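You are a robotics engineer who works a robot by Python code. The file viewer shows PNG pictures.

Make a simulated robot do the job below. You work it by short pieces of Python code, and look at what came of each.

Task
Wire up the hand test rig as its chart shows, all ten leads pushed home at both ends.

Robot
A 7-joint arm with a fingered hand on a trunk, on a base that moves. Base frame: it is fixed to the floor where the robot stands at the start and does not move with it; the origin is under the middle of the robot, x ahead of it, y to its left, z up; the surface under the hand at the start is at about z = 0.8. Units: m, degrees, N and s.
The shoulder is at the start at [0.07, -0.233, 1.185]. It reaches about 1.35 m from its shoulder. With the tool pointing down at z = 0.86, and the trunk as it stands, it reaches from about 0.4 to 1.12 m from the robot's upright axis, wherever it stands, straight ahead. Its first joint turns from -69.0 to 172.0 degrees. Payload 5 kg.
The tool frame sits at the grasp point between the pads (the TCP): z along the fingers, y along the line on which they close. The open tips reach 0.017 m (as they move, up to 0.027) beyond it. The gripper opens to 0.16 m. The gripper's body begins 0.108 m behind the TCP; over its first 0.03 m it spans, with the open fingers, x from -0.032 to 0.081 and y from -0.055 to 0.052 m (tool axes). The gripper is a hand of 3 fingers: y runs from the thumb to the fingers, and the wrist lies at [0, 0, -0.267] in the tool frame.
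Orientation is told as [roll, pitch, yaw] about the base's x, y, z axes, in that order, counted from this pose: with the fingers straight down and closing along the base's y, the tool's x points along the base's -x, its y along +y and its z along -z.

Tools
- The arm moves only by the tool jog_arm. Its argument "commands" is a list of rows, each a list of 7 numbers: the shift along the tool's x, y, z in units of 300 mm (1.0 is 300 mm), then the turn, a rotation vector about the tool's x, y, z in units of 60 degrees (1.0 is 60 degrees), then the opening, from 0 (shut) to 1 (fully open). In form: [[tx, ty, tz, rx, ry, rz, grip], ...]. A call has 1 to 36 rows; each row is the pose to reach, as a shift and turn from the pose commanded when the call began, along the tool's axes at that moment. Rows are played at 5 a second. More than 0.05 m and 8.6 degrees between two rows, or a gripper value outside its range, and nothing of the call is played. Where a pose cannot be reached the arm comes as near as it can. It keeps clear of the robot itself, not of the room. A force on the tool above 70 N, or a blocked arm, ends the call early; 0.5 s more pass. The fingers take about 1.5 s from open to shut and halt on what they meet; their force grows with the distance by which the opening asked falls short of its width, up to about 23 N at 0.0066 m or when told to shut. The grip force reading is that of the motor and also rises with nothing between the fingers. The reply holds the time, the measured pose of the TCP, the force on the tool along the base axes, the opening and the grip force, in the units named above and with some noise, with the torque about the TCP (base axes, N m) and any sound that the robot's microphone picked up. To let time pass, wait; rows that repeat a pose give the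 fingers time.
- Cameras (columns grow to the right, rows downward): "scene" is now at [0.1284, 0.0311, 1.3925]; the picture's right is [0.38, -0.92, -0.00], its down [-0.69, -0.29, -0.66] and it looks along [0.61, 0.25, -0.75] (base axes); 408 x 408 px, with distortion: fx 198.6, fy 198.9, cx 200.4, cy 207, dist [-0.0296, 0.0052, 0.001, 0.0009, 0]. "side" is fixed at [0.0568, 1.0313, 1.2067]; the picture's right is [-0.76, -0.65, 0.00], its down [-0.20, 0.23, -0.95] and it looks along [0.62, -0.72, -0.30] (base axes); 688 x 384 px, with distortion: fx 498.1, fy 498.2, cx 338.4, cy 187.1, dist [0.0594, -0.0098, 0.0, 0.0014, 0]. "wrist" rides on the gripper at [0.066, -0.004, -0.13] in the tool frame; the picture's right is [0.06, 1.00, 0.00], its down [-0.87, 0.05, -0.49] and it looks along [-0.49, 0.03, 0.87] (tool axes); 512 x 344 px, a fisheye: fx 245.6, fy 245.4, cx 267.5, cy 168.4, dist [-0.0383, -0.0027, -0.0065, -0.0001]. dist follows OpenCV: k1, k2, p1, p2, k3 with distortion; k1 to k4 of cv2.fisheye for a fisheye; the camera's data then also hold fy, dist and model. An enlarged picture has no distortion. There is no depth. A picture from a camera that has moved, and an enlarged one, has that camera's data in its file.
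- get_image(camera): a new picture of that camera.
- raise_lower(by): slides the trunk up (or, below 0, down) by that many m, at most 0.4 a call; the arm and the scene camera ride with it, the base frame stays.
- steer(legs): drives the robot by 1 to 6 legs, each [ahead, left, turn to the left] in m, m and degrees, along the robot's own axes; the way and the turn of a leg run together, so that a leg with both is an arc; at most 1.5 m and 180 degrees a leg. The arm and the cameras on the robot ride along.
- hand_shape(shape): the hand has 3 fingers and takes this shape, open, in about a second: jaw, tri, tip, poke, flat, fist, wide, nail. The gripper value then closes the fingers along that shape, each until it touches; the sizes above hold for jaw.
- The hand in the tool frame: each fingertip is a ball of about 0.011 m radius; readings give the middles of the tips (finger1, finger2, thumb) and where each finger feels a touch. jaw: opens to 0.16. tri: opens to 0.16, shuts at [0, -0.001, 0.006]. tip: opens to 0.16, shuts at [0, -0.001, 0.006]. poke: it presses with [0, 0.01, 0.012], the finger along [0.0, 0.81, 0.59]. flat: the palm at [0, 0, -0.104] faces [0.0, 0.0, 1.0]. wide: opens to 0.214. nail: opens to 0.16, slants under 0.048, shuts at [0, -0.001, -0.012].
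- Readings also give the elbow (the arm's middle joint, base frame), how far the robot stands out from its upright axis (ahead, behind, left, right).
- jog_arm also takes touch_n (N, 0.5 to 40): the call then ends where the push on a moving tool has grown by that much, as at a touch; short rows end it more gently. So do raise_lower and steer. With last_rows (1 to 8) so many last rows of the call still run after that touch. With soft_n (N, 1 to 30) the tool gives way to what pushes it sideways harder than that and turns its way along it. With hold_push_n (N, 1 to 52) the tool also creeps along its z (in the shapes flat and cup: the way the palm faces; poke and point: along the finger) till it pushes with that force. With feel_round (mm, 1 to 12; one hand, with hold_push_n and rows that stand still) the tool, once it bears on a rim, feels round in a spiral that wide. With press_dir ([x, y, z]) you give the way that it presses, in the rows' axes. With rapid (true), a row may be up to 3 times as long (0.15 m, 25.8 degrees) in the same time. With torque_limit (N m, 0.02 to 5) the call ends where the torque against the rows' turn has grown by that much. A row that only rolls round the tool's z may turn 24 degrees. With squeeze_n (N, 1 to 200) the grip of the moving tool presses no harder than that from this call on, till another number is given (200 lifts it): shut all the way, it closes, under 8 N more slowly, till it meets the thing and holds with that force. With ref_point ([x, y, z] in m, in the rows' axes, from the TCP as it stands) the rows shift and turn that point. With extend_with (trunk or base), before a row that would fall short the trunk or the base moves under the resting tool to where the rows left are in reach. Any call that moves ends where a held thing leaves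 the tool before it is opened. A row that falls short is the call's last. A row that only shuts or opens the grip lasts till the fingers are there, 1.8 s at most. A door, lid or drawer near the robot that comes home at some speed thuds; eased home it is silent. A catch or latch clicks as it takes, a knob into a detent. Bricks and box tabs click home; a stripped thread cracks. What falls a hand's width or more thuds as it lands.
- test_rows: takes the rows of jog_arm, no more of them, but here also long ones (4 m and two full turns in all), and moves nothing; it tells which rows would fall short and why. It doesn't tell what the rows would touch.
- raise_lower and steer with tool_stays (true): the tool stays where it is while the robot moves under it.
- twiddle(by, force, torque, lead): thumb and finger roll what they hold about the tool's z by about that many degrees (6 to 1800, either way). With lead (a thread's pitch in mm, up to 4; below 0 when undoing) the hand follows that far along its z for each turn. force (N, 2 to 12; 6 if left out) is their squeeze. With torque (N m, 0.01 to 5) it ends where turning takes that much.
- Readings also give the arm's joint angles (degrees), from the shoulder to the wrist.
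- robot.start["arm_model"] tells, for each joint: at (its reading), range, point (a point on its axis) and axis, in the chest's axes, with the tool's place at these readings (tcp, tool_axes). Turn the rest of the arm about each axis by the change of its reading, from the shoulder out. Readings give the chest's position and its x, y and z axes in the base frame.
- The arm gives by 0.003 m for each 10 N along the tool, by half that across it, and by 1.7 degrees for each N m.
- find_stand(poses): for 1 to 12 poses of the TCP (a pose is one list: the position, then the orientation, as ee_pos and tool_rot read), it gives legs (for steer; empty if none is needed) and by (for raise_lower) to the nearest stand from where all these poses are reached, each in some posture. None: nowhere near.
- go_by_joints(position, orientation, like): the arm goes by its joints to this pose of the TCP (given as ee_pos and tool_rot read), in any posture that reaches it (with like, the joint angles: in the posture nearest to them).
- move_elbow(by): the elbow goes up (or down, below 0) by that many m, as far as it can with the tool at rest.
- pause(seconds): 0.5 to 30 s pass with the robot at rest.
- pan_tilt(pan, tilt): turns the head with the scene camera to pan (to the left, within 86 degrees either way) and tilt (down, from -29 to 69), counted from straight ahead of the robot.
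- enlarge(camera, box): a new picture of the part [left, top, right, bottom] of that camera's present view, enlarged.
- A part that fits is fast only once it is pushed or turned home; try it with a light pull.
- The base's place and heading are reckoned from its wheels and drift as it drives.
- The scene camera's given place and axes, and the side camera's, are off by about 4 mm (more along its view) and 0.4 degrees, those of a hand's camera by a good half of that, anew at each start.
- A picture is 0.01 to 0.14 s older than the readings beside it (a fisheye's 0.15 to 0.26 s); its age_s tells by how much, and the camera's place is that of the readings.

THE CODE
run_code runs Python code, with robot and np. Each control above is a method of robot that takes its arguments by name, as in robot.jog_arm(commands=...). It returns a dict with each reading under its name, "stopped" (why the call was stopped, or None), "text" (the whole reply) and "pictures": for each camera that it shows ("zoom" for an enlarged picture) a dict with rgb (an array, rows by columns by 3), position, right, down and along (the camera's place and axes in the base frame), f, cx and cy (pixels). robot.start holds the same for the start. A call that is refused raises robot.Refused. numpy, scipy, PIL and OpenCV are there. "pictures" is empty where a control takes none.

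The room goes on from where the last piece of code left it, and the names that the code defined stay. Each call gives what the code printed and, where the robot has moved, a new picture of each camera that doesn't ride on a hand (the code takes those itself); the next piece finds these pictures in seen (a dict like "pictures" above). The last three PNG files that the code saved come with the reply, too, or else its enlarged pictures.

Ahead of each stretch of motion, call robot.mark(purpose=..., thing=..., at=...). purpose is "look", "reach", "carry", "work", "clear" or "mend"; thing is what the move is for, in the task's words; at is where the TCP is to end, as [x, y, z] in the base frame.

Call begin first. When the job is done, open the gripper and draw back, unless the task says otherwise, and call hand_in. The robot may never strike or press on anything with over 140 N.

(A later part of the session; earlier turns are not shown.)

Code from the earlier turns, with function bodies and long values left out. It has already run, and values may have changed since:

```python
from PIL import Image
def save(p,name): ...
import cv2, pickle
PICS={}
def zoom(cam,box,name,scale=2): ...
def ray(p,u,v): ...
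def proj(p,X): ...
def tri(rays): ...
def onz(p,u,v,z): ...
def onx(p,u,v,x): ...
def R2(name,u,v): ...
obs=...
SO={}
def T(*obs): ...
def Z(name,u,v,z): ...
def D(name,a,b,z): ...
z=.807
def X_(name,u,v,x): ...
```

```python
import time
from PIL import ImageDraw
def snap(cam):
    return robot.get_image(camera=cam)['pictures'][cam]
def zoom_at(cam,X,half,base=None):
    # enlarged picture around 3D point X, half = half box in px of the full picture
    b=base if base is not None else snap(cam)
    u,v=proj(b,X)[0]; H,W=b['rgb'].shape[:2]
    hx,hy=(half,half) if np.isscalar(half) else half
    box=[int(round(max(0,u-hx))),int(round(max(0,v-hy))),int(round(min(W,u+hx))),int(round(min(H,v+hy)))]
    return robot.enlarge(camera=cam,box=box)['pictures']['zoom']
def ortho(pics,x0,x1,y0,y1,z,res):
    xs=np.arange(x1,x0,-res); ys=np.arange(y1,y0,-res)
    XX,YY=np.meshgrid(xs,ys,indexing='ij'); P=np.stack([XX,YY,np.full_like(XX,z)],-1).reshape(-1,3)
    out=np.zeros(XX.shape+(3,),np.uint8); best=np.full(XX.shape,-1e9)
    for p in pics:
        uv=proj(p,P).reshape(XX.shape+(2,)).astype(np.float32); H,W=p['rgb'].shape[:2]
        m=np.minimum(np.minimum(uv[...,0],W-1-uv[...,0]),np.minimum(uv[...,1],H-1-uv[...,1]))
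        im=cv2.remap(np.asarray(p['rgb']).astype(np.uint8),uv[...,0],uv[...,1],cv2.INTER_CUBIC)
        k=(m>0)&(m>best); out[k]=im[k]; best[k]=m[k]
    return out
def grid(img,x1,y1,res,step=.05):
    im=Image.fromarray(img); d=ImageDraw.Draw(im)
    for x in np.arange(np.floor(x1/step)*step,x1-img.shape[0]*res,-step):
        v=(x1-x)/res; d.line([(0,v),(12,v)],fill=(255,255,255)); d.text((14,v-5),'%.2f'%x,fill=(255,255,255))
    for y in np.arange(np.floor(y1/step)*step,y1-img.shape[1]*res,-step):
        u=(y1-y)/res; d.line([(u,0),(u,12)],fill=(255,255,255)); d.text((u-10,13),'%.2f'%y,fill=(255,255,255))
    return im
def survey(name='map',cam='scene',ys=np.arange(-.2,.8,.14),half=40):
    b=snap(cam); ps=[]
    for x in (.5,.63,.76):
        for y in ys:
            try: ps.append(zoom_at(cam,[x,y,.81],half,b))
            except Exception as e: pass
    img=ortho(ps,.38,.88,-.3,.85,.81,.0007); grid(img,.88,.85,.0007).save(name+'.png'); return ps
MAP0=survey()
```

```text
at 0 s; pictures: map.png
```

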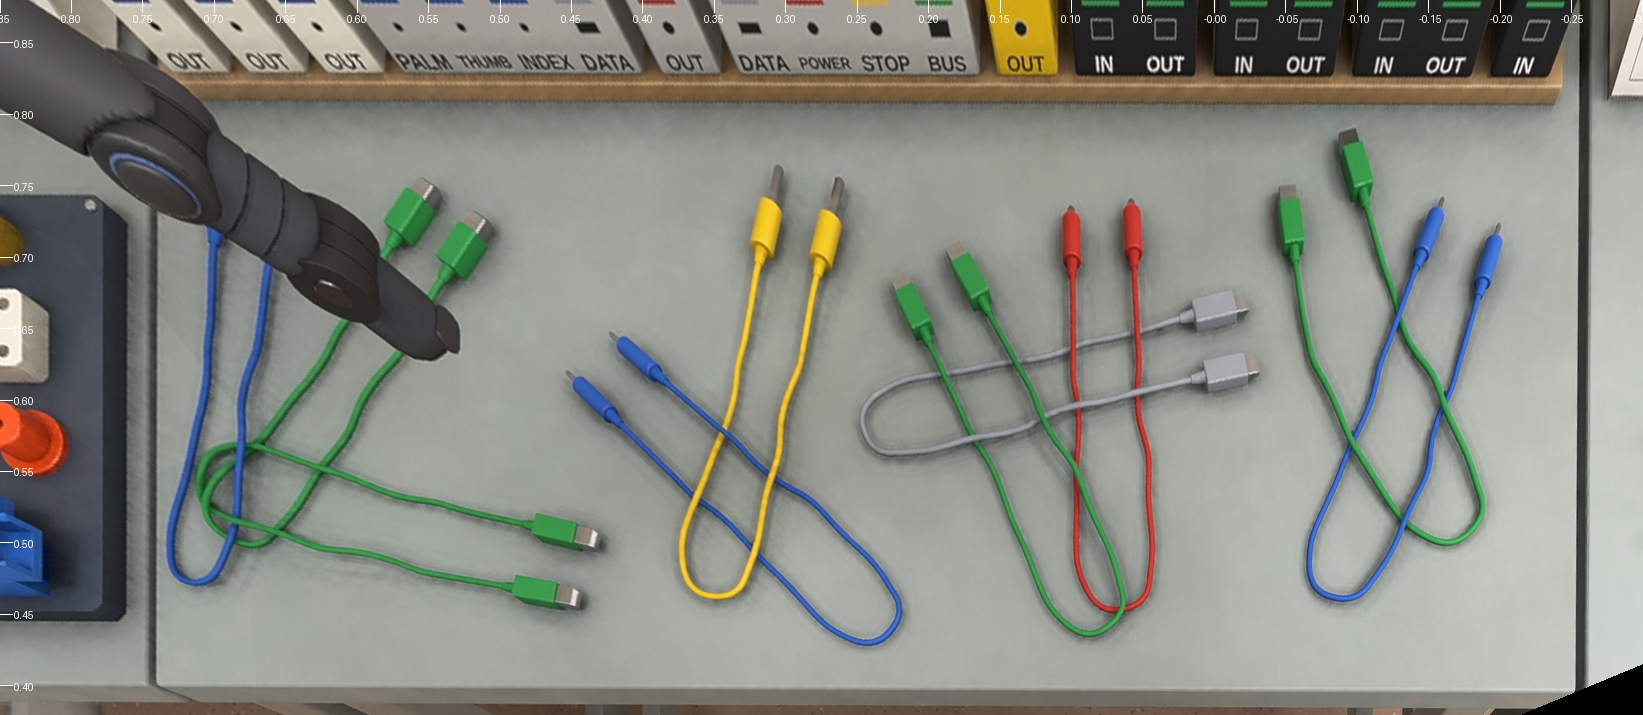

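```python
from scipy.spatial.transform import Rotation as Rot, Slerp
from scipy.optimize import least_squares
AM=robot.start['arm_model']; Q0=np.array(AM['at']); QR=np.array(AM['range']); PT=np.array(AM['point']); AX=np.array(AM['axis']); AX/=np.linalg.norm(AX,axis=1)[:,None]
R0=np.diag([-1.,1,-1])
def rpy2R(r): return Rot.from_euler('xyz',r,degrees=True).as_matrix()@R0
def R2rpy(R): return Rot.from_matrix(R@R0.T).as_euler('xyz',degrees=True)
def fk(q,full=False):
    R=np.eye(3);t=np.zeros(3);pts=[];axs=[]
    for i in range(7):
        pts.append(R@PT[i]+t); axs.append(R@AX[i])
        Ri=Rot.from_rotvec(AX[i]*np.radians(q[i]-Q0[i])).as_matrix(); ti=PT[i]-Ri@PT[i]
        t=R@ti+t; R=R@Ri
    p=R@np.array(AM['tcp'])+t; Rt=R@np.array(AM['tool_axes']).T
    return (p,Rt,np.array(pts),np.array(axs)) if full else (p,Rt)
def ik(p,R,q0,it=60,w=.3):
    q=np.array(q0,float); mid=QR.mean(1); hs=(QR[:,1]-QR[:,0])/2
    for k in range(it):
        pc,Rc,pts,axs=fk(q,True); e=np.r_[p-pc,.3*Rot.from_matrix(R@Rc.T).as_rotvec()]
        J=np.vstack([np.cross(axs,pc-pts).T,.3*axs.T]); Ji=J.T@np.linalg.inv(J@J.T+1e-4*np.eye(6))
        s=(q-mid)/hs; g=-(s**5)*w*(k<it-8)
        dq=Ji@e+(np.eye(7)-Ji@J)@g; dq*=min(1,.3/np.abs(dq).max())
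        q=np.clip(q+np.degrees(dq),QR[:,0],QR[:,1])
    return q,np.linalg.norm(e),np.min(np.minimum(q-QR[:,0],QR[:,1]-q))
PL={'G1a':(.729,.562,-30),'G1b':(.704,.527,-30),'G2a':(.508,.4615,-103),'G2b':(.465,.475,-100),'B2a':(.629,.403,45),'B2b':(.601,.434,42),'Ya':(.7225,.314,-12),'Yb':(.714,.272,-12),'G3a':(.664,.212,25),'G3b':(.685,.172,26),'Ra':(.715,.1,0),'Rb':(.72,.058,0),'Ea':(.662,0,-80),'Eb':(.619,-.009,-80),'G4a':(.7246,-.053,6),'G4b':(.762,-.0985,14),'B3a':(.719,-.151,-20),'B3b':(.699,-.192,-16),'B1a':(.73,.70,-5),'B1b':(.72,.66,-5)}
TILT=30
poses={k:([x,y,.812],[0,-TILT,w]) for k,(x,y,w) in PL.items()}
for k in ['TH','R_DATA','CUT','S4I']: poses[k]=([.8,SO[k][1],.843],[0,-TILT,0])
for by,bz in [(0,0),(.2,0),(.35,0),(.5,0),(.35,.1),(.35,-.1)]:
    C=np.array([.0045,by,1.1843+bz]); s=''
    for k,(p,r) in poses.items():
        q,e,m=ik(np.array(p)-C,rpy2R(r),Q0); s+='%s:%s '%(k,('%d'%m if e<.002 else 'X'))
    print(by,bz,s)
for ks in (['B1a','TH','G1a','G2a','G2b','B2b','Ea','Eb','B3b','S4I','G4b','CUT'],):
    print(robot.find_stand(poses=[list(map(float,poses[k][0]+poses[k][1])) for k in ks])['text'])
```

```text
0 0 G1a:X G1b:X G2a:X G2b:X B2a:15 B2b:10 Ya:4 Yb:8 G3a:19 G3b:19 Ra:14 Rb:14 Ea:X Eb:X G4a:15 G4b:18 B3a:10 B3b:10 B1a:X B1b:X TH:X R_DATA:1 CUT:15 S4I:15 
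0.2 0 G1a:X G1b:X G2a:X G2b:X B2a:23 B2b:21 Ya:12 Yb:12 G3a:15 G3b:16 Ra:14 Rb:14 Ea:0 Eb:X G4a:16 G4b:21 B3a:9 B3b:10 B1a:X B1b:X TH:X R_DATA:14 CUT:15 S4I:18 
0.35 0 G1a:7 G1b:8 G2a:X G2b:X B2a:14 B2b:12 Ya:12 Yb:12 G3a:11 G3b:13 Ra:14 Rb:15 Ea:3 Eb:3 G4a:20 G4b:24 B3a:12 B3b:16 B1a:4 B1b:7 TH:7 R_DATA:15 CUT:15 S4I:21 
0.5 0 G1a:9 G1b:10 G2a:X G2b:X B2a:10 B2b:6 Ya:11 Yb:11 G3a:12 G3b:16 Ra:17 Rb:19 Ea:0 Eb:0 G4a:26 G4b:28 B3a:20 B3b:24 B1a:12 B1b:13 TH:14 R_DATA:15 CUT:17 S4I:24 
0.35 0.1 G1a:5 G1b:6 G2a:X G2b:X B2a:19 B2b:17 Ya:12 Yb:12 G3a:15 G3b:18 Ra:18 Rb:20 Ea:3 Eb:2 G4a:25 G4b:32 B3a:21 B3b:27 B1a:4 B1b:8 TH:8 R_DATA:15 CUT:18 S4I:30 
0.35 -0.1 G1a:8 G1b:9 G2a:X G2b:X B2a:12 B2b:10 Ya:13 Yb:12 G3a:8 G3b:11 Ra:12 Rb:12 Ea:2 Eb:2 G4a:13 G4b:17 B3a:6 B3b:7 B1a:4 B1b:8 TH:7 R_DATA:15 CUT:13 S4I:13 
legs: None
by: None
at 0 s; pictures: scene, side
```

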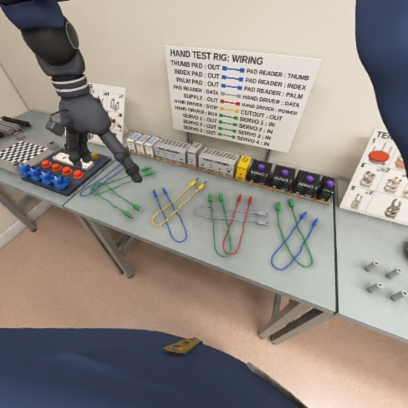

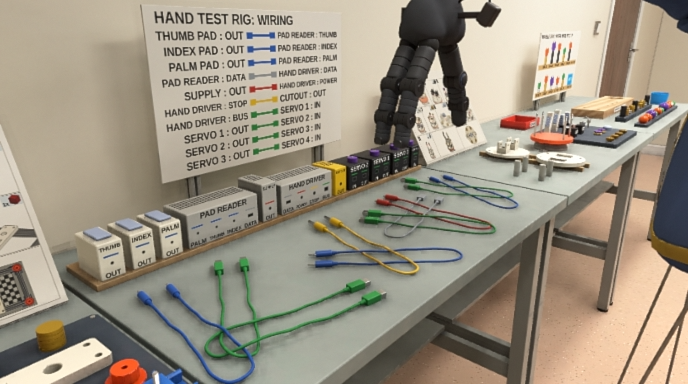

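```python
rng=np.random.default_rng(0)
for by in (0,.4,.6):
    C=np.array([.0045,by,1.1843]); print('base y',by)
    for k in ['Ya','Ra','S4I','TH','B2a','G1a','Ea','G2a','G2b']:
        p,r=poses[k]; q,e,m=ik(np.array(p)-C,rpy2R(r),Q0,100); print(' ',k,np.round(q),round(e,3),round(m), 'elbow',np.round(fk(q,True)[2][3]+C,2))
        if e>.002 or m<3:
            sol=[]
            for t in range(25):
                q,e,m=ik(np.array(p)-C,rpy2R(r),rng.uniform(QR[:,0],QR[:,1]),100)
                if e<.002 and not any(np.abs(q-s).max()<25 for s in sol): sol.append(q); print('      alt',np.round(q),round(m),'elbow',np.round(fk(q,True)[2][3]+C,2))
```

```text
base y 0
  Ya [ 106.  -18. -114.   88.  -75.  -10.  118.] 0.0 5 elbow [ 0.58 -0.03  1.32]
  Ra [ 107.    6. -117.  115.  -69.  -23.  107.] 0.0 15 elbow [ 0.61 -0.26  1.34]
  S4I [ 100.   45. -107.  117.  -68.  -26.   69.] 0.0 16 elbow [ 0.49 -0.61  1.25]
  TH [ 62. -23. -48.  37. -29. -91.   1.] 0.463 0 elbow [0.53 0.01 0.97]
  B2a [  95.   -8. -101.  100.  -63.  -24.   60.] 0.0 15 elbow [ 0.62 -0.12  1.22]
  G1a [  94.  -23. -111.   39.  -84.   -8.  115.] 0.387 0 elbow [0.57 0.02 1.21]
  Ea [ 111.   -3. -123.  103.  -83.   13.  172.] 0.027 0 elbow [ 0.6  -0.17  1.37]
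  G2a [ 105.  -23. -116.   56.  -84.   33.  172.] 0.287 0 elbow [0.56 0.02 1.3 ]
  G2b [ 105.  -23. -112.   60.  -84.   30.  172.] 0.295 0 elbow [0.56 0.02 1.3 ]
base y 0.4
  Ya [ 108.   22. -121.  123.  -71.  -26.  110.] 0.0 13 elbow [ 0.58 -0.02  1.34]
  Ra [  94.   59. -102.  127.  -69.  -31.   64.] 0.0 15 elbow [ 0.39 -0.3   1.2 ]
  S4I [ 79.  77. -80. 102. -62. -14.  20.] 0.0 22 elbow [ 0.23 -0.37  1.16]
  TH [ 104.  -11. -110.   85.  -71.  -14.   96.] 0.0 12 elbow [0.6  0.31 1.31]
  B2a [ 91.  38. -99. 131. -61. -27.  42.] 0.0 13 elbow [ 0.54 -0.15  1.19]
  G1a [ 110.  -10. -120.   98.  -75.   -5.  136.] 0.0 9 elbow [0.59 0.3  1.36]
  Ea [ 116.   36. -136.  119.  -82.   -7.  157.] 0.0 2 elbow [ 0.5  -0.15  1.37]
      alt [ 116.   36. -136.  119.  -82.   -7.  157.] 2 elbow [ 0.5  -0.15  1.37]
  G2a [ 105.   -6. -112.  110.  -84.   23.  172.] 0.211 0 elbow [0.61 0.26 1.32]
      alt [ 118.  -12. -125.  112.  -69.   31. -146.] 11 elbow [0.56 0.31 1.42]
  G2b [ 105.   -8. -111.  114.  -84.   23.  172.] 0.23 0 elbow [0.6  0.28 1.32]
      alt [ 118.  -14. -122.  115.  -68.   30. -143.] 9 elbow [0.55 0.33 1.42]
base y 0.6
  Ya [ 102.   51. -113.  126.  -72.  -32.   85.] 0.0 12 elbow [ 0.45 -0.05  1.25]
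  Ra [ 74.  79. -80. 120. -63. -23.  34.] 0.0 21 elbow [ 0.21 -0.18  1.15]
  S4I [ 75.  81. -75.  82. -59.  -2.  -1.] 0.0 25 elbow [ 0.2  -0.18  1.16]
  TH [ 106.    9. -113.  105.  -68.  -19.   95.] 0.0 16 elbow [0.61 0.31 1.33]
  B2a [ 80.  64. -88. 134. -60. -18.  18.] 0.0 10 elbow [ 0.35 -0.12  1.14]
  G1a [ 112.    9. -125.  115.  -74.  -15.  133.] 0.0 10 elbow [0.6  0.31 1.38]
  Ea [ 117.   58. -135.  113.  -84.  -18.  132.] 0.006 0 elbow [ 0.36 -0.1   1.31]
      alt [117. -15. 136. 117.  16.   0. 163.] 8 elbow [0.57 0.48 1.41]
      alt [-49. 135.  19. 114. -65. -10. 136.] 12 elbow [ 0.4  -0.02  1.42]
  G2a [ 110.   12. -121.  126.  -83.   16.  172.] 0.188 0 elbow [0.6  0.28 1.36]
      alt [ 118.    7. -131.  127.  -71.   19. -151.] 13 elbow [0.58 0.33 1.42]
  G2b [ 111.    9. -121.  131.  -81.   16.  172.] 0.216 0 elbow [0.6  0.31 1.37]
      alt [ 117.    4. -128.  132.  -70.   18. -146.] 12 elbow [0.58 0.35 1.42]
at 0 s; pictures: none, as the robot has not moved
```

```python
poses['B3drag']=([.68,-.07,.812],[0,-30,-100]); poses['G2f']=([.508,.4615,.812],[0,30,77]); poses['BUSf']=([.8,.184,.843],[0,30,180]); poses['S1If']=([.8,-.02,.843],[0,30,180])
t0=time.time()
for bx,by,bz in [(0,.4,.15),(0,.4,.3),(0,.55,.15),(0,.55,.3),(0,.7,.2),(-.15,.55,.2)]:
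    C=np.array([.0045+bx,by,1.1843+bz]); print('base',bx,by,bz)
    for k in ['Ya','S4I','TH','Ea','B3drag','G2a','G2b','G2f','BUSf']:
        p,r=poses[k]; q0=Q0.copy()
        if k[-1]=='f': q0[6]=0
        q,e,m=ik(np.array(p)-C,rpy2R(r),q0,100); print('   ',k,np.round(q),round(e,3),round(m), 'elbow',np.round(fk(q,True)[2][3]+C,2))
print(time.time()-t0)
```

```text
base 0 0.4 0.15
    Ya [  90.   24. -117.  115.  -72.  -40.  103.] 0.0 12 elbow [ 0.6  -0.03  1.32]
    S4I [ 56.  75. -70.  98. -49. -19.  13.] 0.0 35 elbow [ 0.23 -0.37  1.24]
    TH [  86.  -10. -107.   78.  -72.  -30.   88.] 0.0 12 elbow [0.62 0.3  1.29]
    Ea [  98.   37. -131.  111.  -81.  -20.  156.] 0.0 3 elbow [ 0.53 -0.15  1.38]
    B3drag [  98.   41. -130.  101.  -83.  -11.  161.] 0.0 1 elbow [ 0.52 -0.18  1.37]
    G2a [  90.   -7. -117.  103.  -84.    9.  172.] 0.206 0 elbow [0.62 0.27 1.32]
    G2b [  90.   -9. -117.  106.  -84.    8.  172.] 0.225 0 elbow [0.62 0.29 1.32]
    G2f [ 100.  -12. -128.  104.  -74.   18.   32.] 0.0 10 elbow [0.61 0.32 1.4 ]
    BUSf [  81.   46. -100.  112.  -61.  -38. -122.] 0.0 23 elbow [ 0.48 -0.21  1.26]
base 0 0.4 0.3
    Ya [ 62.  29. -97. 103. -68. -58.  78.] 0.0 16 elbow [ 0.52 -0.08  1.24]
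    S4I [ 42.  68. -66.  88. -37. -20.   4.] 0.0 47 elbow [ 0.24 -0.34  1.32]
    TH [ 45.  -6. -66.  70. -54. -75.  28.] 0.0 17 elbow [0.48 0.26 1.11]
    Ea [  79.   37. -121.   99.  -80.  -32.  150.] 0.0 4 elbow [ 0.52 -0.15  1.38]
    B3drag [  79.   40. -119.   89.  -81.  -22.  156.] 0.0 3 elbow [ 0.51 -0.17  1.38]
    G2a [  75.   -7. -119.   89.  -84.   -5.  172.] 0.174 0 elbow [0.6  0.27 1.32]
    G2b [  74.   -9. -120.   93.  -84.   -6.  172.] 0.192 0 elbow [0.59 0.29 1.32]
    G2f [  83.  -12. -130.   90.  -78.    6.   26.] 0.0 6 elbow [0.61 0.31 1.39]
    BUSf [  68.   44. -101.  102.  -44.  -43. -137.] 0.0 35 elbow [ 0.47 -0.2   1.32]
base 0 0.55 0.15
    Ya [  81.   45. -106.  119.  -69.  -46.   81.] 0.0 15 elbow [ 0.48 -0.06  1.26]
    S4I [ 55.  77. -69.  84. -46.  -7.   1.] 0.0 38 elbow [ 0.21 -0.22  1.26]
    TH [  89.    5. -110.   94.  -70.  -32.   89.] 0.0 14 elbow [0.63 0.3  1.31]
    Ea [  95.   55. -124.  108.  -82.  -28.  137.] 0.0 2 elbow [ 0.42 -0.12  1.34]
    B3drag [  95.   54. -124.   95.  -83.  -18.  144.] 0.0 1 elbow [ 0.43 -0.12  1.34]
    G2a [  92.    7. -121.  115.  -84.    3.  172.] 0.195 0 elbow [0.63 0.28 1.34]
    G2b [  92.    4. -122.  119.  -84.    3.  172.] 0.218 0 elbow [0.63 0.31 1.33]
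    G2f [ 100.    1. -132.  116.  -74.    9.   30.] 0.0 10 elbow [0.63 0.33 1.41]
    BUSf [  76.   61.  -94.  110.  -54.  -33. -140.] 0.0 30 elbow [ 0.37 -0.15  1.26]
base 0 0.55 0.3
    Ya [ 46.  46. -77. 107. -56. -59.  49.] 0.0 28 elbow [ 0.38 -0.06  1.2 ]
    S4I [ 43.  70. -66.  74. -36.  -6.  -5.] 0.0 48 elbow [ 0.23 -0.2   1.33]
    TH [ 62.   9. -90.  83. -67. -55.  63.] 0.0 17 elbow [0.57 0.27 1.22]
    Ea [  71.   53. -108.   96.  -77.  -39.  129.] 0.0 7 elbow [ 0.41 -0.11  1.36]
    B3drag [  73.   52. -109.   83.  -79.  -28.  138.] 0.0 5 elbow [ 0.43 -0.1   1.36]
    G2a [  76.    7. -122.  102.  -84.  -10.  172.] 0.164 0 elbow [0.61 0.28 1.34]
    G2b [  76.    5. -123.  106.  -84.  -11.  172.] 0.186 0 elbow [0.61 0.3  1.33]
    G2f [  84.    2. -133.  103.  -76.   -2.   25.] 0.0 8 elbow [0.63 0.33 1.4 ]
    BUSf [  69.   56. -104.  101.  -35.  -35. -150.] 0.0 22 elbow [ 0.39 -0.13  1.36]
base 0 0.7 0.2
    Ya [ 54.  62. -78. 114. -56. -47.  47.] 0.0 28 elbow [ 0.31 -0.01  1.22]
    S4I [ 54.  73. -69.  60. -44.   6. -14.] 0.0 40 elbow [ 0.24 -0.06  1.28]
    TH [  80.   22. -104.  102.  -67.  -42.   76.] 0.0 17 elbow [0.6  0.29 1.29]
    Ea [  75.   67. -102.   96.  -76.  -36.  111.] 0.0 8 elbow [ 0.31 -0.04  1.31]
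    B3drag [  80.   63. -107.   80.  -79.  -27.  122.] 0.0 5 elbow [ 0.35 -0.02  1.32]
    G2a [  89.   22. -126.  118.  -84.   -9.  172.] 0.151 0 elbow [0.6  0.28 1.35]
    G2b [  88.   19. -128.  123.  -84.  -10.  172.] 0.178 0 elbow [0.61 0.31 1.35]
    G2f [  95.   17. -136.  119.  -77.   -5.   22.] 0.0 7 elbow [0.62 0.33 1.41]
    BUSf [  73.   69.  -98.  102.  -41.  -24. -157.] 0.0 15 elbow [ 0.29 -0.05  1.31]
base -0.15 0.55 0.2
    Ya [ 68.  41. -88.  96. -62. -44.  56.] 0.0 22 elbow [ 0.34 -0.02  1.22]
    S4I [ 62.  59. -71.  56. -48.  -4. -10.] 0.0 36 elbow [ 0.21 -0.15  1.25]
    TH [ 72.   5. -87.  68. -65. -43.  52.] 0.0 19 elbow [0.46 0.3  1.21]
    Ea [  84.   45. -113.   82.  -78.  -27.  121.] 0.0 6 elbow [ 0.34 -0.06  1.33]
    B3drag [  84.   41. -114.   65.  -81.  -17.  128.] 0.0 3 elbow [ 0.36 -0.03  1.32]
    G2a [  89.    7. -122.   92.  -84.    2.  172.] 0.088 0 elbow [0.48 0.28 1.35]
    G2b [  88.    6. -122.   98.  -84.   -0.  172.] 0.109 0 elbow [0.48 0.29 1.35]
    G2f [  95.    2. -133.   93.  -77.    9.   10.] 0.0 7 elbow [0.48 0.33 1.41]
    BUSf [  82.   48. -106.   87.  -43.  -22. -147.] 0.0 25 elbow [ 0.32 -0.08  1.32]
3.350135326385498
at 0 s; pictures: none, as the robot has not moved
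```

```python
def ik2(p,R,q0,it=80):
    q=np.array(q0,float)
    for k in range(it):
        pc,Rc,pts,axs=fk(q,True); e=np.r_[p-pc,.3*Rot.from_matrix(R@Rc.T).as_rotvec()]
        J=np.vstack([np.cross(axs,pc-pts).T,.3*axs.T]); Ji=J.T@np.linalg.inv(J@J.T+1e-5*np.eye(6))
        lo=q-QR[:,0]; hi=QR[:,1]-q; m=min(lo.min(),hi.min())
        g=(np.exp(-(lo-m)/4)-np.exp(-(hi-m)/4))*(k<it-8)*.25
        dq=Ji@e+(np.eye(7)-Ji@J)@g; dq*=min(1,.25/np.abs(dq).max()); q=q+np.degrees(dq)
    return q,np.linalg.norm(e),np.min(np.minimum(q-QR[:,0],QR[:,1]-q))
for bx,by,bz in [(0,.55,.2),(-.1,.6,.2),(-.2,.5,.2),(-.2,.6,.1),(-.2,.6,.2),(-.2,.6,.3),(-.3,.5,.2),(-.3,.6,.2),(-.2,.7,.2),(-.3,.7,.2)]:
    C=np.array([.0045+bx,by,1.1843+bz]); s=''
    for k in ['Ya','S4I','TH','B1a','B2b','Ea','B3b','B3drag','G2a','G2b']:
        p,r=poses[k]; q,e,m=ik2(np.array(p)-C,rpy2R(r),[80,30,-110,90,-70,-20,110]); s+='%s:%s '%(k,('%d'%m if e<.002 else 'X'))
    print(bx,by,bz,s,np.round(q))
```

```text
0 0.55 0.2 Ya:26 S4I:47 TH:23 B1a:19 B2b:17 Ea:11 B3b:47 B3drag:9 G2a:-34 G2b:-38  [  76.    9. -111.  114. -102.   -7.  211.]
-0.1 0.6 0.2 Ya:32 S4I:45 TH:27 B1a:24 B2b:28 Ea:14 B3b:47 B3drag:12 G2a:-19 G2b:-24  [  82.   14. -114.  106.  -97.   -7.  196.]
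-0.2 0.5 0.2 Ya:31 S4I:44 TH:20 B1a:20 B2b:41 Ea:14 B3b:44 B3drag:11 G2a:-9 G2b:-13  [  86.    1. -119.   86.  -90.    2.  185.]
-0.2 0.6 0.1 Ya:29 S4I:39 TH:27 B1a:25 B2b:34 Ea:12 B3b:39 B3drag:9 G2a:-9 G2b:-13  [  97.   11. -121.  100.  -89.    6.  185.]
-0.2 0.6 0.2 Ya:34 S4I:35 TH:28 B1a:27 B2b:40 Ea:16 B3b:46 B3drag:13 G2a:-7 G2b:-11  [  88.   10. -121.   93.  -89.   -2.  184.]
-0.2 0.6 0.3 Ya:40 S4I:22 TH:29 B1a:30 B2b:48 Ea:20 B3b:52 B3drag:16 G2a:-4 G2b:-8  [  79.    9. -121.   84.  -87.   -9.  180.]
-0.3 0.5 0.2 Ya:33 S4I:20 TH:9 B1a:16 B2b:43 Ea:15 B3b:43 B3drag:9 G2a:1 G2b:-1  [  91.   -5. -130.   71.  -82.   12.  174.]
-0.3 0.6 0.2 Ya:36 S4I:X TH:22 B1a:25 B2b:44 Ea:17 B3b:41 B3drag:-19 G2a:2 G2b:0  [  92.    4. -130.   79.  -81.    7.  173.]
-0.2 0.7 0.2 Ya:37 S4I:X TH:32 B1a:29 B2b:41 Ea:19 B3b:47 B3drag:15 G2a:-4 G2b:-8  [  90.   19. -125.   98.  -86.   -5.  180.]
-0.3 0.7 0.2 Ya:38 S4I:X TH:31 B1a:32 B2b:44 Ea:20 B3b:17 B3drag:-44 G2a:5 G2b:2  [  94.   12. -133.   84.  -78.    3.  170.]
at 0 s; pictures: none, as the robot has not moved
```

```python
def show(p,name,scale=2):
    PICS[name]=p; im=Image.fromarray(np.asarray(p['rgb']).astype(np.uint8))
    if scale!=1: im=im.resize((int(im.width*scale),int(im.height*scale)),Image.LANCZOS)
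    im.save(name+'.png'); p['scale']=scale; return p
show(zoom_at('side',[.53,.66,.805],(57,32)),'e1',1.5)
show(zoom_at('side',[.49,.45,.81],(57,32)),'e2',1.5)
show(zoom_at('side',[.63,.06,.81],(57,32)),'e3',1.5);
```

```text
at 0 s; pictures: e1.png, e2.png, e3.png
```

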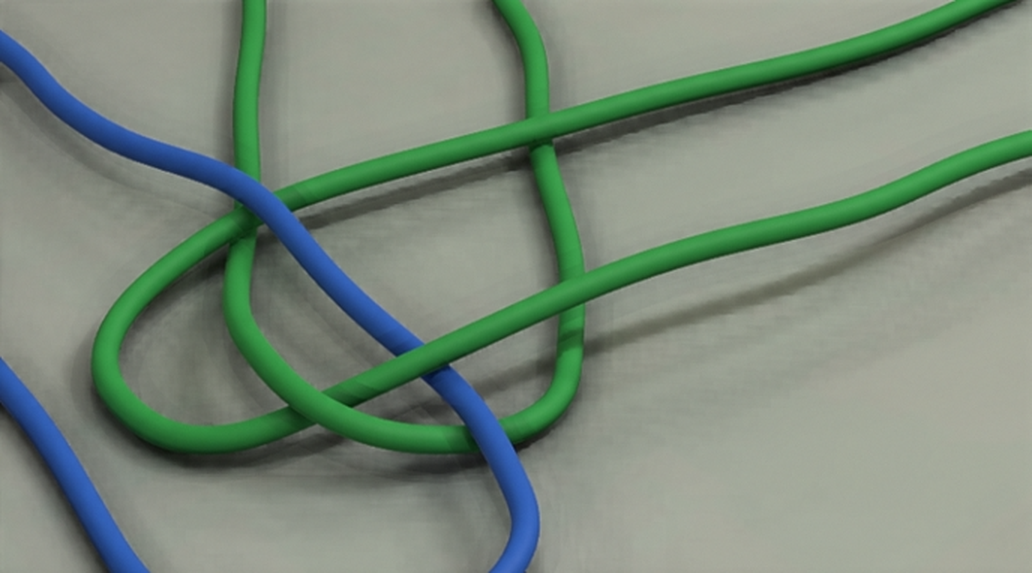

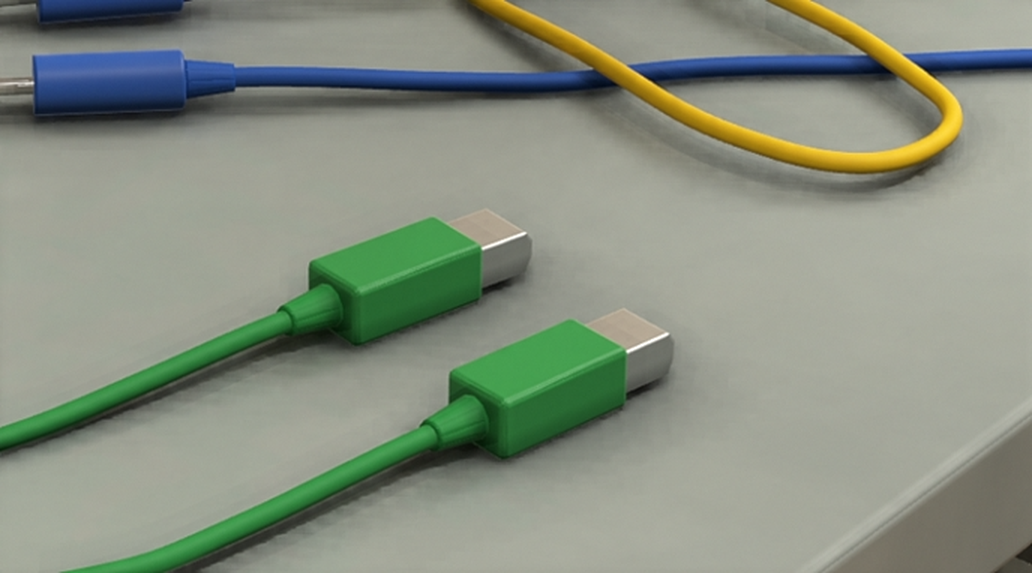

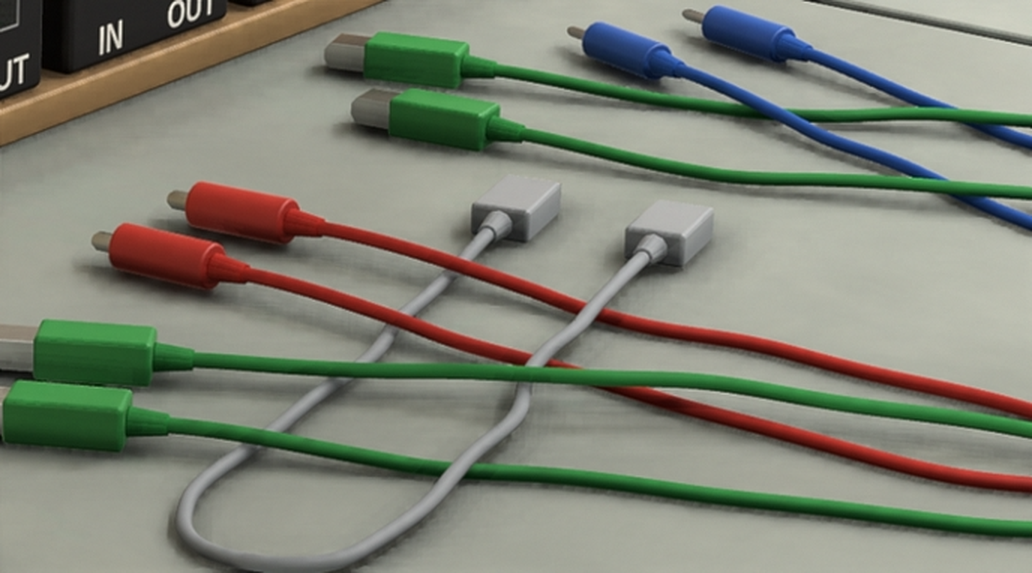

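```python
robot.mark(purpose='reach',thing='the leads of the hand test rig',at=[0.419,0.414,1.078])
r=robot.steer(legs=[[0,0.47,0]],tool_stays=True); print(r['text'])
r=robot.raise_lower(by=0.18,tool_stays=True); print(r['text'])
r=robot.pan_tilt(pan=-12,tilt=52)
r=robot.hand_shape(shape='tip'); print(r['text']); LAST=r
```

```text
time_s: 10.1
ee_pos: [0.422, 0.4374, 1.0779]
tool_rot: [0.1, 0.1, 0.2]
ft_force: [0.8, 0.3, 0.7]
torque: [-0.01, -0.01, -0.04]
finger_gap: 0.1601
grasp_force: 0.0
shape: jaw
fingertips: [[0.0152, 0.0895, 0.0055], [-0.0144, 0.0897, 0.0055], [0.0005, -0.092, 0.0055]]
joint angles: [119.2, 29.6, -78.9, 142.5, -83.9, 35.4, 117.4]
elbow: [0.516, 0.016, 1.4388]
trunk travel left (down, up): [-0.576, 0.364]
robot x, y, heading: [-0.0003, 0.4932, 0.0]
stands out: [0.613, 0.28, 0.28, 0.57]
chest position: [0.0084, 0.4893, 1.185]
chest axes: [[1.0, 0.004, -0.0036], [-0.004, 1.0, 0.0029], [0.0036, -0.0029, 1.0]]
head pan, tilt: [22.5, 48.3]
time_s: 11.3
ee_pos: [0.422, 0.437, 1.0774]
tool_rot: [0.1, 0.1, 0.2]
ft_force: [-0.3, -0.6, 0.8]
torque: [0.01, -0.03, 0.0]
finger_gap: 0.1601
grasp_force: 0.1
shape: jaw
fingertips: [[0.0152, 0.0895, 0.0055], [-0.0144, 0.0897, 0.0055], [0.0005, -0.092, 0.0055]]
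joint angles: [117.3, 29.2, -80.6, 143.8, -82.9, 32.1, 118.6]
elbow: [0.5234, 0.0172, 1.452]
out of reach, approached as far as the arm can: row 1
trunk travel left (down, up): [-0.603, 0.337]
robot x, y, heading: [-0.0003, 0.4931, 0.0]
stands out: [0.624, 0.28, 0.28, 0.566]
chest position: [0.0085, 0.4883, 1.2111]
chest axes: [[1.0, 0.004, -0.0036], [-0.0039, 1.0, 0.0032], [0.0037, -0.0031, 1.0]]
head pan, tilt: [22.5, 48.3]
time_s: 13.6
ee_pos: [0.4219, 0.4372, 1.0776]
tool_rot: [0.1, 0.1, 0.2]
ft_force: [0.2, -0.8, -0.9]
torque: [0.0, -0.01, -0.01]
finger_gap: 0.1601
grasp_force: 0.1
shape: tip
fingertips: [[0.0152, 0.0895, 0.0055], [-0.0144, 0.0897, 0.0055], [0.0005, -0.092, 0.0055]]
joint angles: [117.4, 29.2, -80.6, 143.8, -82.9, 32.2, 118.6]
elbow: [0.5234, 0.0172, 1.452]
trunk travel left (down, up): [-0.603, 0.337]
robot x, y, heading: [-0.0003, 0.4932, 0.0]
stands out: [0.624, 0.28, 0.28, 0.566]
chest position: [0.0086, 0.4884, 1.2111]
chest axes: [[1.0, 0.004, -0.0037], [-0.004, 1.0, 0.0031], [0.0037, -0.0031, 1.0]]
head pan, tilt: [-11.9, 52.0]
at 14 s; pictures: scene, side
```

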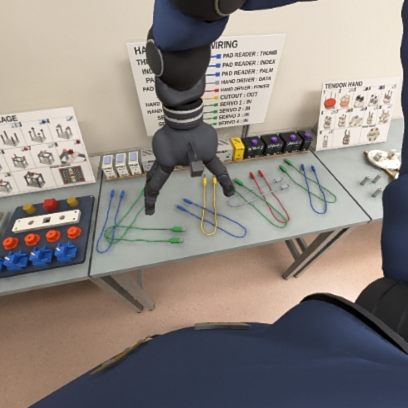

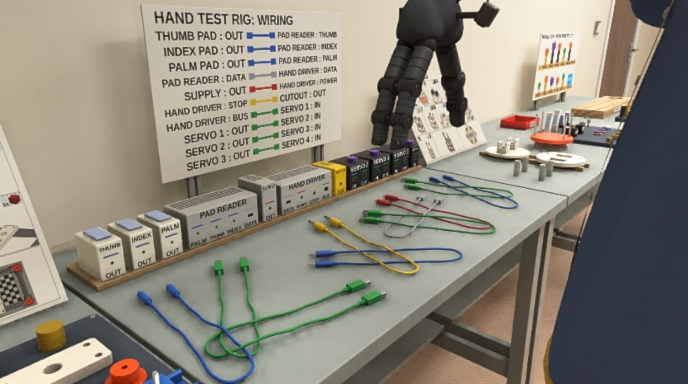

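```python
lib=r'''
def rect_face(p,c,hw=.014,hh=.012,res=.0002):
    ys=c[1]+np.arange(hw,-hw-1e-9,-res); zs=c[2]+np.arange(hh,-hh-1e-9,-res)
    ZZ,YY=np.meshgrid(zs,ys,indexing='ij'); P=np.stack([np.full_like(YY,c[0]),YY,ZZ],-1)
    uv=proj(p,P.reshape(-1,3)).reshape(YY.shape+(2,)).astype(np.float32)
    return cv2.remap(np.asarray(p['rgb']).astype(np.uint8),uv[...,0],uv[...,1],cv2.INTER_CUBIC,borderMode=cv2.BORDER_CONSTANT,borderValue=(255,0,255)),P
SK={k:('sq' if k[0]=='S' and k!='SUP' else 'bus' if k=='D_BUS' else 'a' if 'DATA' in k else 'y' if k in('CUT','D_STOP') else 'r' if k in('SUP','D_POW') else 'b') for k in SO}
def templ(kind,res=.0002):
    n=int(.009/res); m=int(.007/res); yy,zz=np.meshgrid(np.arange(-n,n+1)*res,np.arange(-m,m+1)*res)
    if kind in 'byr': t=1-np.clip(({'b':.0023,'r':.0032,'y':.0037}[kind]-np.hypot(yy,zz))/.0004+.5,0,1)
    else:
        a,b={'sq':(.0065,.0045),'bus':(.0065,.0045),'a':(.0065,.0028)}[kind]; d=np.maximum(np.abs(yy)-a,np.abs(zz)-b)
        t=np.exp(-((d-.0003)/.0005)**2) if kind=='sq' else np.clip(d/.0004+.5,0,1)
    return t.astype(np.float32)
def find_sock(p,k,c,sr=.010):
    res=.0002; im,P=rect_face(p,c,.009+sr,.007+sr); g=im.astype(np.float32).mean(2)
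    M=cv2.matchTemplate(g,templ(SK[k]),cv2.TM_CCOEFF_NORMED); i,j=np.unravel_index(M.argmax(),M.shape)
    di=dj=0
    if 0<i<M.shape[0]-1 and 0<j<M.shape[1]-1:
        di=.5*(M[i-1,j]-M[i+1,j])/(M[i-1,j]-2*M[i,j]+M[i+1,j]); dj=.5*(M[i,j-1]-M[i,j+1])/(M[i,j-1]-2*M[i,j]+M[i,j+1])
    t=templ(SK[k]); ci=i+di+t.shape[0]//2; cj=j+dj+t.shape[1]//2
    X=P[0,0]+np.array([0,-cj*res,-ci*res]); return X,float(M.max()),im
def camc(p,X):
    d=np.array(X)-p['position']; c=np.array([d@p['right'],d@p['down'],d@p['along']]); return c/np.linalg.norm(c)
OBS=[]
def sock_obs(cam,keys,tag,off=np.zeros(3),sr=.010,thr=.75,store=True):
    b=snap(cam); out={}; tiles=[]; half={'wrist':43,'scene':34,'side':32}[cam]
    for k in keys:
        c=SO[k]+off; u,v=proj(b,c)[0]; H,W=b['rgb'].shape[:2]
        if not(8<u<W-8 and 8<v<H-8): continue
        if cam=='wrist':
            hf=max(30,int(b['f']*.028/np.linalg.norm(c-b['position'])))
            p=zoom_at(cam,c,hf,b)
        else: p=zoom_at(cam,c,half,b)
        X,s,im=find_sock(p,k,c,sr); out[k]=(X,s); tiles.append(im)
        if s>thr and store: OBS.append(dict(cam=cam,tag=tag,k=k,dir=camc(p,X),pos=np.array(p['position']),R=np.array([p['right'],p['down'],p['along']]).T,s=s))
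    return out,tiles
def tile(tiles,name,n=10):
    h=max(t.shape[0] for t in tiles); w=max(t.shape[1] for t in tiles); rows=(len(tiles)+n-1)//n
    o=np.zeros((rows*h,min(n,len(tiles))*w,3),np.uint8)
    for i,t in enumerate(tiles): o[i//n*h:i//n*h+t.shape[0],i%n*w:i%n*w+t.shape[1]]=t
    Image.fromarray(o).save(name+'.png')
'''
exec(lib)
allt=[]
for cam in ['side','scene','wrist']:
    o,t=sock_obs(cam,list(SO),'p0',sr=.012,store=False); print(cam)
    print('  ',' | '.join('%s %.1f %.1f %.2f'%(k,(X[1]-SO[k][1])*1e3,(X[2]-SO[k][2])*1e3,s) for k,(X,s) in o.items()))
    allt+=[cv2.resize(a,None,fx=.6,fy=.6,interpolation=cv2.INTER_AREA) for a in t]
tile(allt,'t')
print({k:LAST[k] for k in ['ee_pos','tool_rot','fingertips']})
```

```text
side
   TH 0.4 0.9 0.96 | IX 0.4 1.0 0.96 | PA 0.5 1.0 0.96 | R_PA 0.5 1.0 0.99 | R_TH 0.6 1.1 0.99 | R_IX 0.7 1.1 0.98 | R_DATA 0.6 1.3 0.99 | SUP 0.8 1.1 0.99 | D_DATA 0.7 1.3 0.99 | D_POW 0.8 1.1 0.99 | D_STOP 0.8 1.1 0.99 | D_BUS 1.1 1.5 0.99 | CUT 1.1 1.3 0.98 | S2I 1.0 1.3 0.95 | S2O 1.2 1.5 0.94 | S1I 1.2 1.3 0.92 | S1O 1.7 1.7 0.93 | S3I 1.8 1.5 0.93 | S3O 2.1 1.8 0.93 | S4I 1.6 1.5 0.91
scene
   TH 10.2 12.0 0.36 | IX -11.3 4.0 0.33 | PA -10.4 12.0 0.32 | R_PA -12.2 -12.0 0.23 | R_TH -1.4 -3.6 0.34 | R_IX -12.2 -9.4 0.14 | R_DATA 12.2 -6.8 0.36 | SUP -10.1 2.7 0.46 | D_DATA 5.4 -7.6 0.32 | D_POW 8.2 1.3 0.43 | D_STOP -10.6 -12.0 0.09 | D_BUS -4.0 -12.0 0.53 | CUT -8.2 -11.6 0.39 | S2I -12.2 12.0 0.33 | S2O 11.8 12.0 0.27 | S1I -12.2 3.4 0.32 | S1O 11.6 4.0 0.17 | S3I -12.2 4.2 0.35 | S3O 10.0 -12.0 0.15 | S4I 0.6 -12.0 0.15
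wrist
   TH -10.4 -11.5 0.37 | IX -10.8 -8.0 0.36 | PA -11.0 1.2 0.37 | R_PA 0.7 6.9 0.15 | R_TH 7.0 6.7 0.17 | R_IX -7.6 -12.0 0.17 | R_DATA -6.6 -3.1 0.37 | SUP -2.9 10.7 0.39 | D_DATA 12.2 2.2 0.31 | D_POW -5.4 -12.0 0.12 | D_STOP -12.2 2.6 0.10 | D_BUS -3.6 3.7 0.29 | CUT -11.1 8.4 0.35 | S2I -5.6 1.1 0.03 | S2O -9.3 7.7 0.06 | S1I 9.5 -5.3 0.13 | S1O -12.2 10.6 0.14 | S3I -12.2 1.8 0.71 | S3O -12.2 10.8 0.21 | S4I 3.9 -1.9 0.17
{'ee_pos': [0.4219, 0.4372, 1.0776], 'tool_rot': [0.1, 0.1, 0.2], 'fingertips': [[0.0152, 0.0895, 0.0055], [-0.0144, 0.0897, 0.0055], [0.0005, -0.092, 0.0055]]}
at 14 s; pictures: t.png
```

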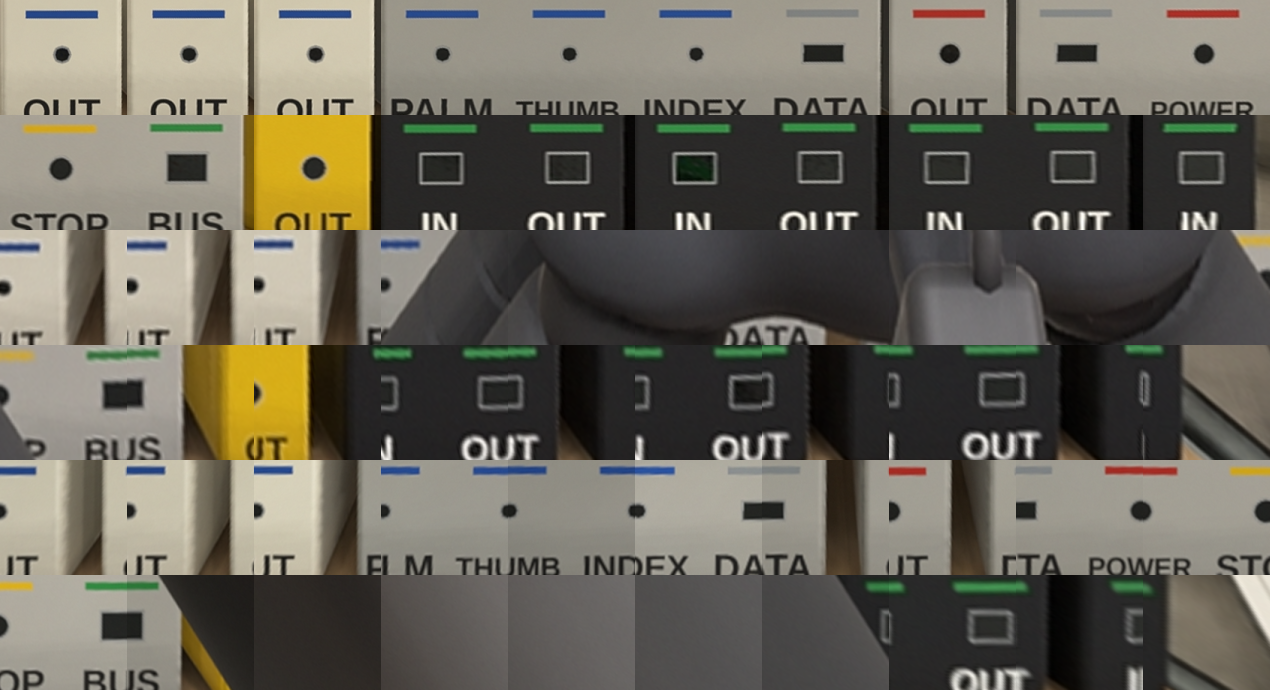

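```python
SO0={k:v.copy() for k,v in SO.items()}
o,t=sock_obs('side',list(SO),'p0',sr=.006)
for cam in ['scene','wrist']:
    o,t=sock_obs(cam,list(SO),'p0',off=np.array([0,.021,0]),sr=.009); print(cam)
    print('  ',' | '.join('%s %.1f %.1f %.2f'%(k,(X[1]-SO[k][1])*1e3,(X[2]-SO[k][2])*1e3,s) for k,(X,s) in o.items()))
print(len(OBS))
# nominal layout along the row
ks=list(SO); gaps=[54,54,54,42,42,42,54,54,42,42,42,54,54,42,54,42,54,42,54]
SL=dict(zip(ks,-np.r_[0,np.cumsum(gaps)]/1000.)); print([round((SO[k][1]-SO['TH'][1]-SL[k])*1e3,1) for k in ks])
```

```text
scene
   TH 20.0 -0.1 0.95 | IX 19.9 0.3 0.95 | PA 20.0 0.7 0.95 | R_PA 20.3 0.8 0.94 | R_TH 25.4 -9.0 0.32 | R_IX 30.2 -8.8 0.32 | R_DATA 15.9 -6.8 0.38 | SUP 24.4 9.0 0.29 | D_DATA 29.2 9.0 0.27 | D_POW 11.8 -2.0 0.39 | D_STOP 21.7 2.0 0.51 | D_BUS 22.2 2.8 0.97 | CUT 22.6 2.9 0.97 | S2I 23.1 3.2 0.86 | S2O 23.4 3.2 0.87 | S1I 23.9 3.3 0.86 | S1O 24.5 4.0 0.84 | S3I 25.1 4.2 0.84 | S3O 25.8 4.9 0.84 | S4I 26.3 4.3 0.83
wrist
   TH 21.4 1.9 0.95 | IX 20.8 2.2 0.95 | PA 20.4 2.1 0.96 | R_PA 20.4 1.9 0.98 | R_TH 20.3 1.9 0.98 | R_IX 20.2 2.3 0.98 | R_DATA 20.4 2.2 0.98 | SUP 20.9 2.1 0.98 | D_DATA 20.9 2.2 0.98 | D_POW 21.5 2.0 0.98 | D_STOP 22.0 1.9 0.99 | D_BUS 22.4 2.2 0.98 | CUT 18.6 0.3 0.15 | S2I 27.8 -7.6 0.05 | S2O 29.2 -9.0 0.03 | S1I 15.3 -1.2 0.07 | S1O 17.0 5.3 0.09 | S3I 28.0 1.9 0.82 | S3O 29.2 2.1 0.79 | S4I 30.2 1.6 0.75
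47
[np.float64(0.0), np.float64(0.2), np.float64(0.4), np.float64(0.5), np.float64(0.6), np.float64(1.0), np.float64(1.0), np.float64(1.1), np.float64(1.6), np.float64(1.6), np.float64(1.8), np.float64(2.0), np.float64(2.3), np.float64(2.7), np.float64(2.8), np.float64(2.9), np.float64(3.5), np.float64(4.1), np.float64(4.4), np.float64(3.7)]
at 14 s; pictures: 181_zoom.png, 182_zoom.png, 183_zoom.png
```

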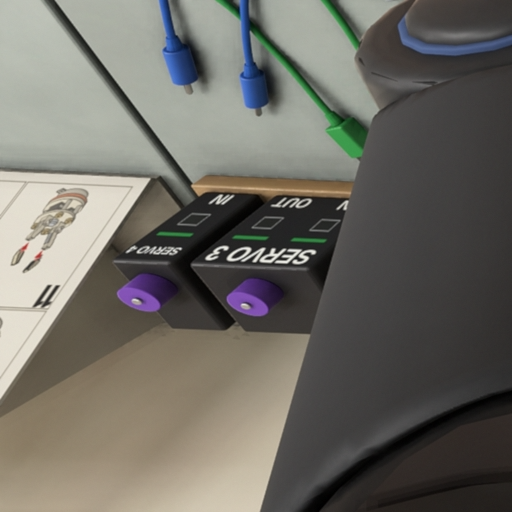

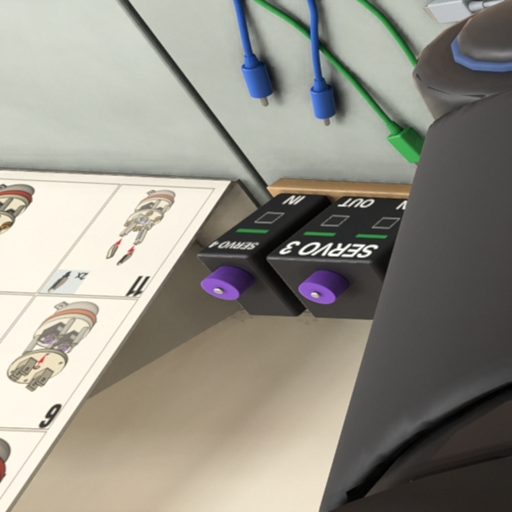

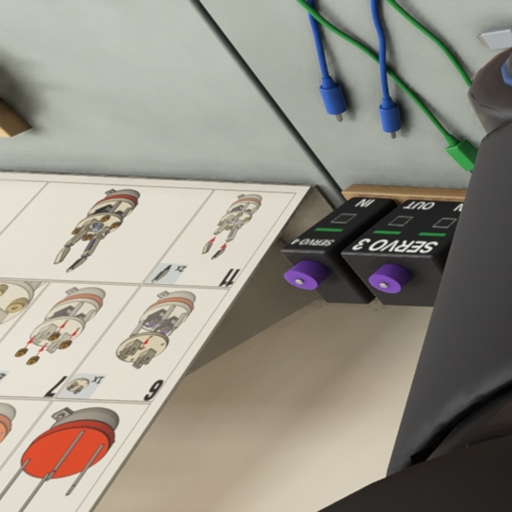

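```python
lib2=r'''
CAL=np.zeros(6+18); CAL[:3]=[.822,.724,.843]
CI={'wrist':6,'scene':12,'side':18}
def sockpos(k,c=None):
    c=CAL if c is None else c; s=SL[k]*(1+c[5])
    return c[:3]+s*np.array([-np.sin(c[3]),np.cos(c[3]),c[4]])
def cam_corr(cam,pos,R,c=None):
    c=CAL if c is None else c; i=CI[cam]
    return pos+R@c[i:i+3], R@Rot.from_rotvec(c[i+3:i+6]).as_matrix()
EXTRA=[]
def bundle(verbose=True):
    global CAL
    tags=sorted({o['tag'] for o in OBS if o['cam']=='wrist'}); nt=len(tags)
    pri=np.r_[1,1,1,1,.002,.001, .002,.002,.003,[np.radians(.22)]*3, .004,.004,.006,[np.radians(.4)]*3, .05,.05,.05,[.05]*3]
    c0=np.zeros(24); c0[:3]=[.822,.724,.843]
    def res(x,det=False):
        c=x[:24]; out=[]
        for o in OBS:
            pos,R=cam_corr(o['cam'],o['pos'],o['R'],c)
            if o['cam']=='wrist':
                e=x[24+6*tags.index(o['tag']):][:6]; pos=pos+e[:3]; R=Rot.from_rotvec(e[3:]).as_matrix()@R
            v=sockpos(o['k'],c)-pos; L=np.linalg.norm(v); out.append(np.cross(R@o['dir'],v)/(.0001+.0003*L if not det else 1))
        if det: return np.array(out)
        return np.r_[np.ravel(out),(c-c0)/pri,x[24:]/np.tile([.0003]*3+[.001]*3,nt),[f(c) for f in EXTRA]]
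    s=least_squares(res,np.r_[CAL,np.zeros(6*nt)],loss='soft_l1',f_scale=2,x_scale=.001); CAL=s.x[:24]
    if verbose:
        e=np.linalg.norm(res(s.x,True),axis=1)*1e3; sd=np.sqrt(np.diag(np.linalg.inv(s.jac.T@s.jac)))
        print('row',CAL[:6],'sd',sd[:3]*1e3); print('wrist mm',CAL[6:9]*1e3,'deg',np.degrees(CAL[9:12]),'sd',sd[6:9]*1e3)
        print('res',{cam:round(float(np.sqrt(np.mean([x*x for x,o in zip(e,OBS) if o['cam']==cam]))),2) for cam in CI},'max',e.max().round(2))
    for k in SO: SO[k]=sockpos(k)
def corr(p,cam):
    q=dict(p); pos,R=cam_corr(cam,np.array(p['position']),np.array([p['right'],p['down'],p['along']]).T)
    q['raw']=(np.array(p['position']),np.array([p['right'],p['down'],p['along']]).T)
    q['position']=pos; q['right'],q['down'],q['along']=R.T; q['cam']=cam; return q
def snap(cam): return corr(robot.get_image(camera=cam)['pictures'][cam],cam)
def zoom_at(cam,X,half,base=None):
    b=base if base is not None else snap(cam)
    u,v=proj(b,X)[0]; H,W=b['rgb'].shape[:2]; hx,hy=(half,half) if np.isscalar(half) else half
    box=[int(round(max(0,u-hx))),int(round(max(0,v-hy))),int(round(min(W,u+hx))),int(round(min(H,v+hy)))]
    return corr(robot.enlarge(camera=cam,box=box)['pictures']['zoom'],cam)
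def sock_obs(cam,keys,tag,sr=.005,thr=.8,store=True):
    b=snap(cam); out={}; tiles=[]
    for k in keys:
        c=SO[k]; u,v=proj(b,c)[0]; H,W=b['rgb'].shape[:2]
        if not(8<u<W-8 and 8<v<H-8) or (c-b['position'])@b['along']<.02: continue
        hf=max(30,int(b['f']*.025/np.linalg.norm(c-b['position'])))
        p=zoom_at(cam,c,hf,b); X,s,im=find_sock(p,k,c,sr); out[k]=(X,s); tiles.append(im)
        if s>thr and store: OBS.append(dict(cam=cam,tag=tag,k=k,dir=camc(p,X),pos=p['raw'][0],R=p['raw'][1],s=s))
    return out,tiles
def blank(): Image.new('RGB',(8,8)).save('z.png')
'''
exec(lib2)
bundle(); print(CAL[12:18],CAL[18:])
for i in range(3):
    p=robot.get_image(camera='wrist'); print(p['pictures']['wrist']['position'],p['pictures']['wrist']['along'],list(p.keys()))
blank()
```

```text
row [ 0.8247  0.7234  0.8413  0.0033  0.0007 -0.    ] sd [2.7718 2.7911 3.1392]
wrist mm [0.9387 0.1528 0.7537] deg [ 0.0175 -0.2825 -0.0455] sd [1.9355 1.9304 2.737 ]
res {'wrist': 0.09, 'scene': 0.11, 'side': 0.06} max 0.16
[ 0.0045 -0.0004 -0.0017 -0.0004 -0.0032  0.0003] [-0.0095  0.0036 -0.011  -0.002  -0.0051 -0.0001]
[0.3558 0.4308 1.2084] [ 0.4883  0.0337 -0.8721] ['stopped', 'text', 'taken', 'pictures']
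[0.3558 0.4308 1.2084] [ 0.4883  0.0337 -0.8721] ['stopped', 'text', 'taken', 'pictures']
[0.3558 0.4308 1.2084] [ 0.4883  0.0337 -0.8721] ['stopped', 'text', 'taken', 'pictures']
at 14 s; pictures: z.png
```

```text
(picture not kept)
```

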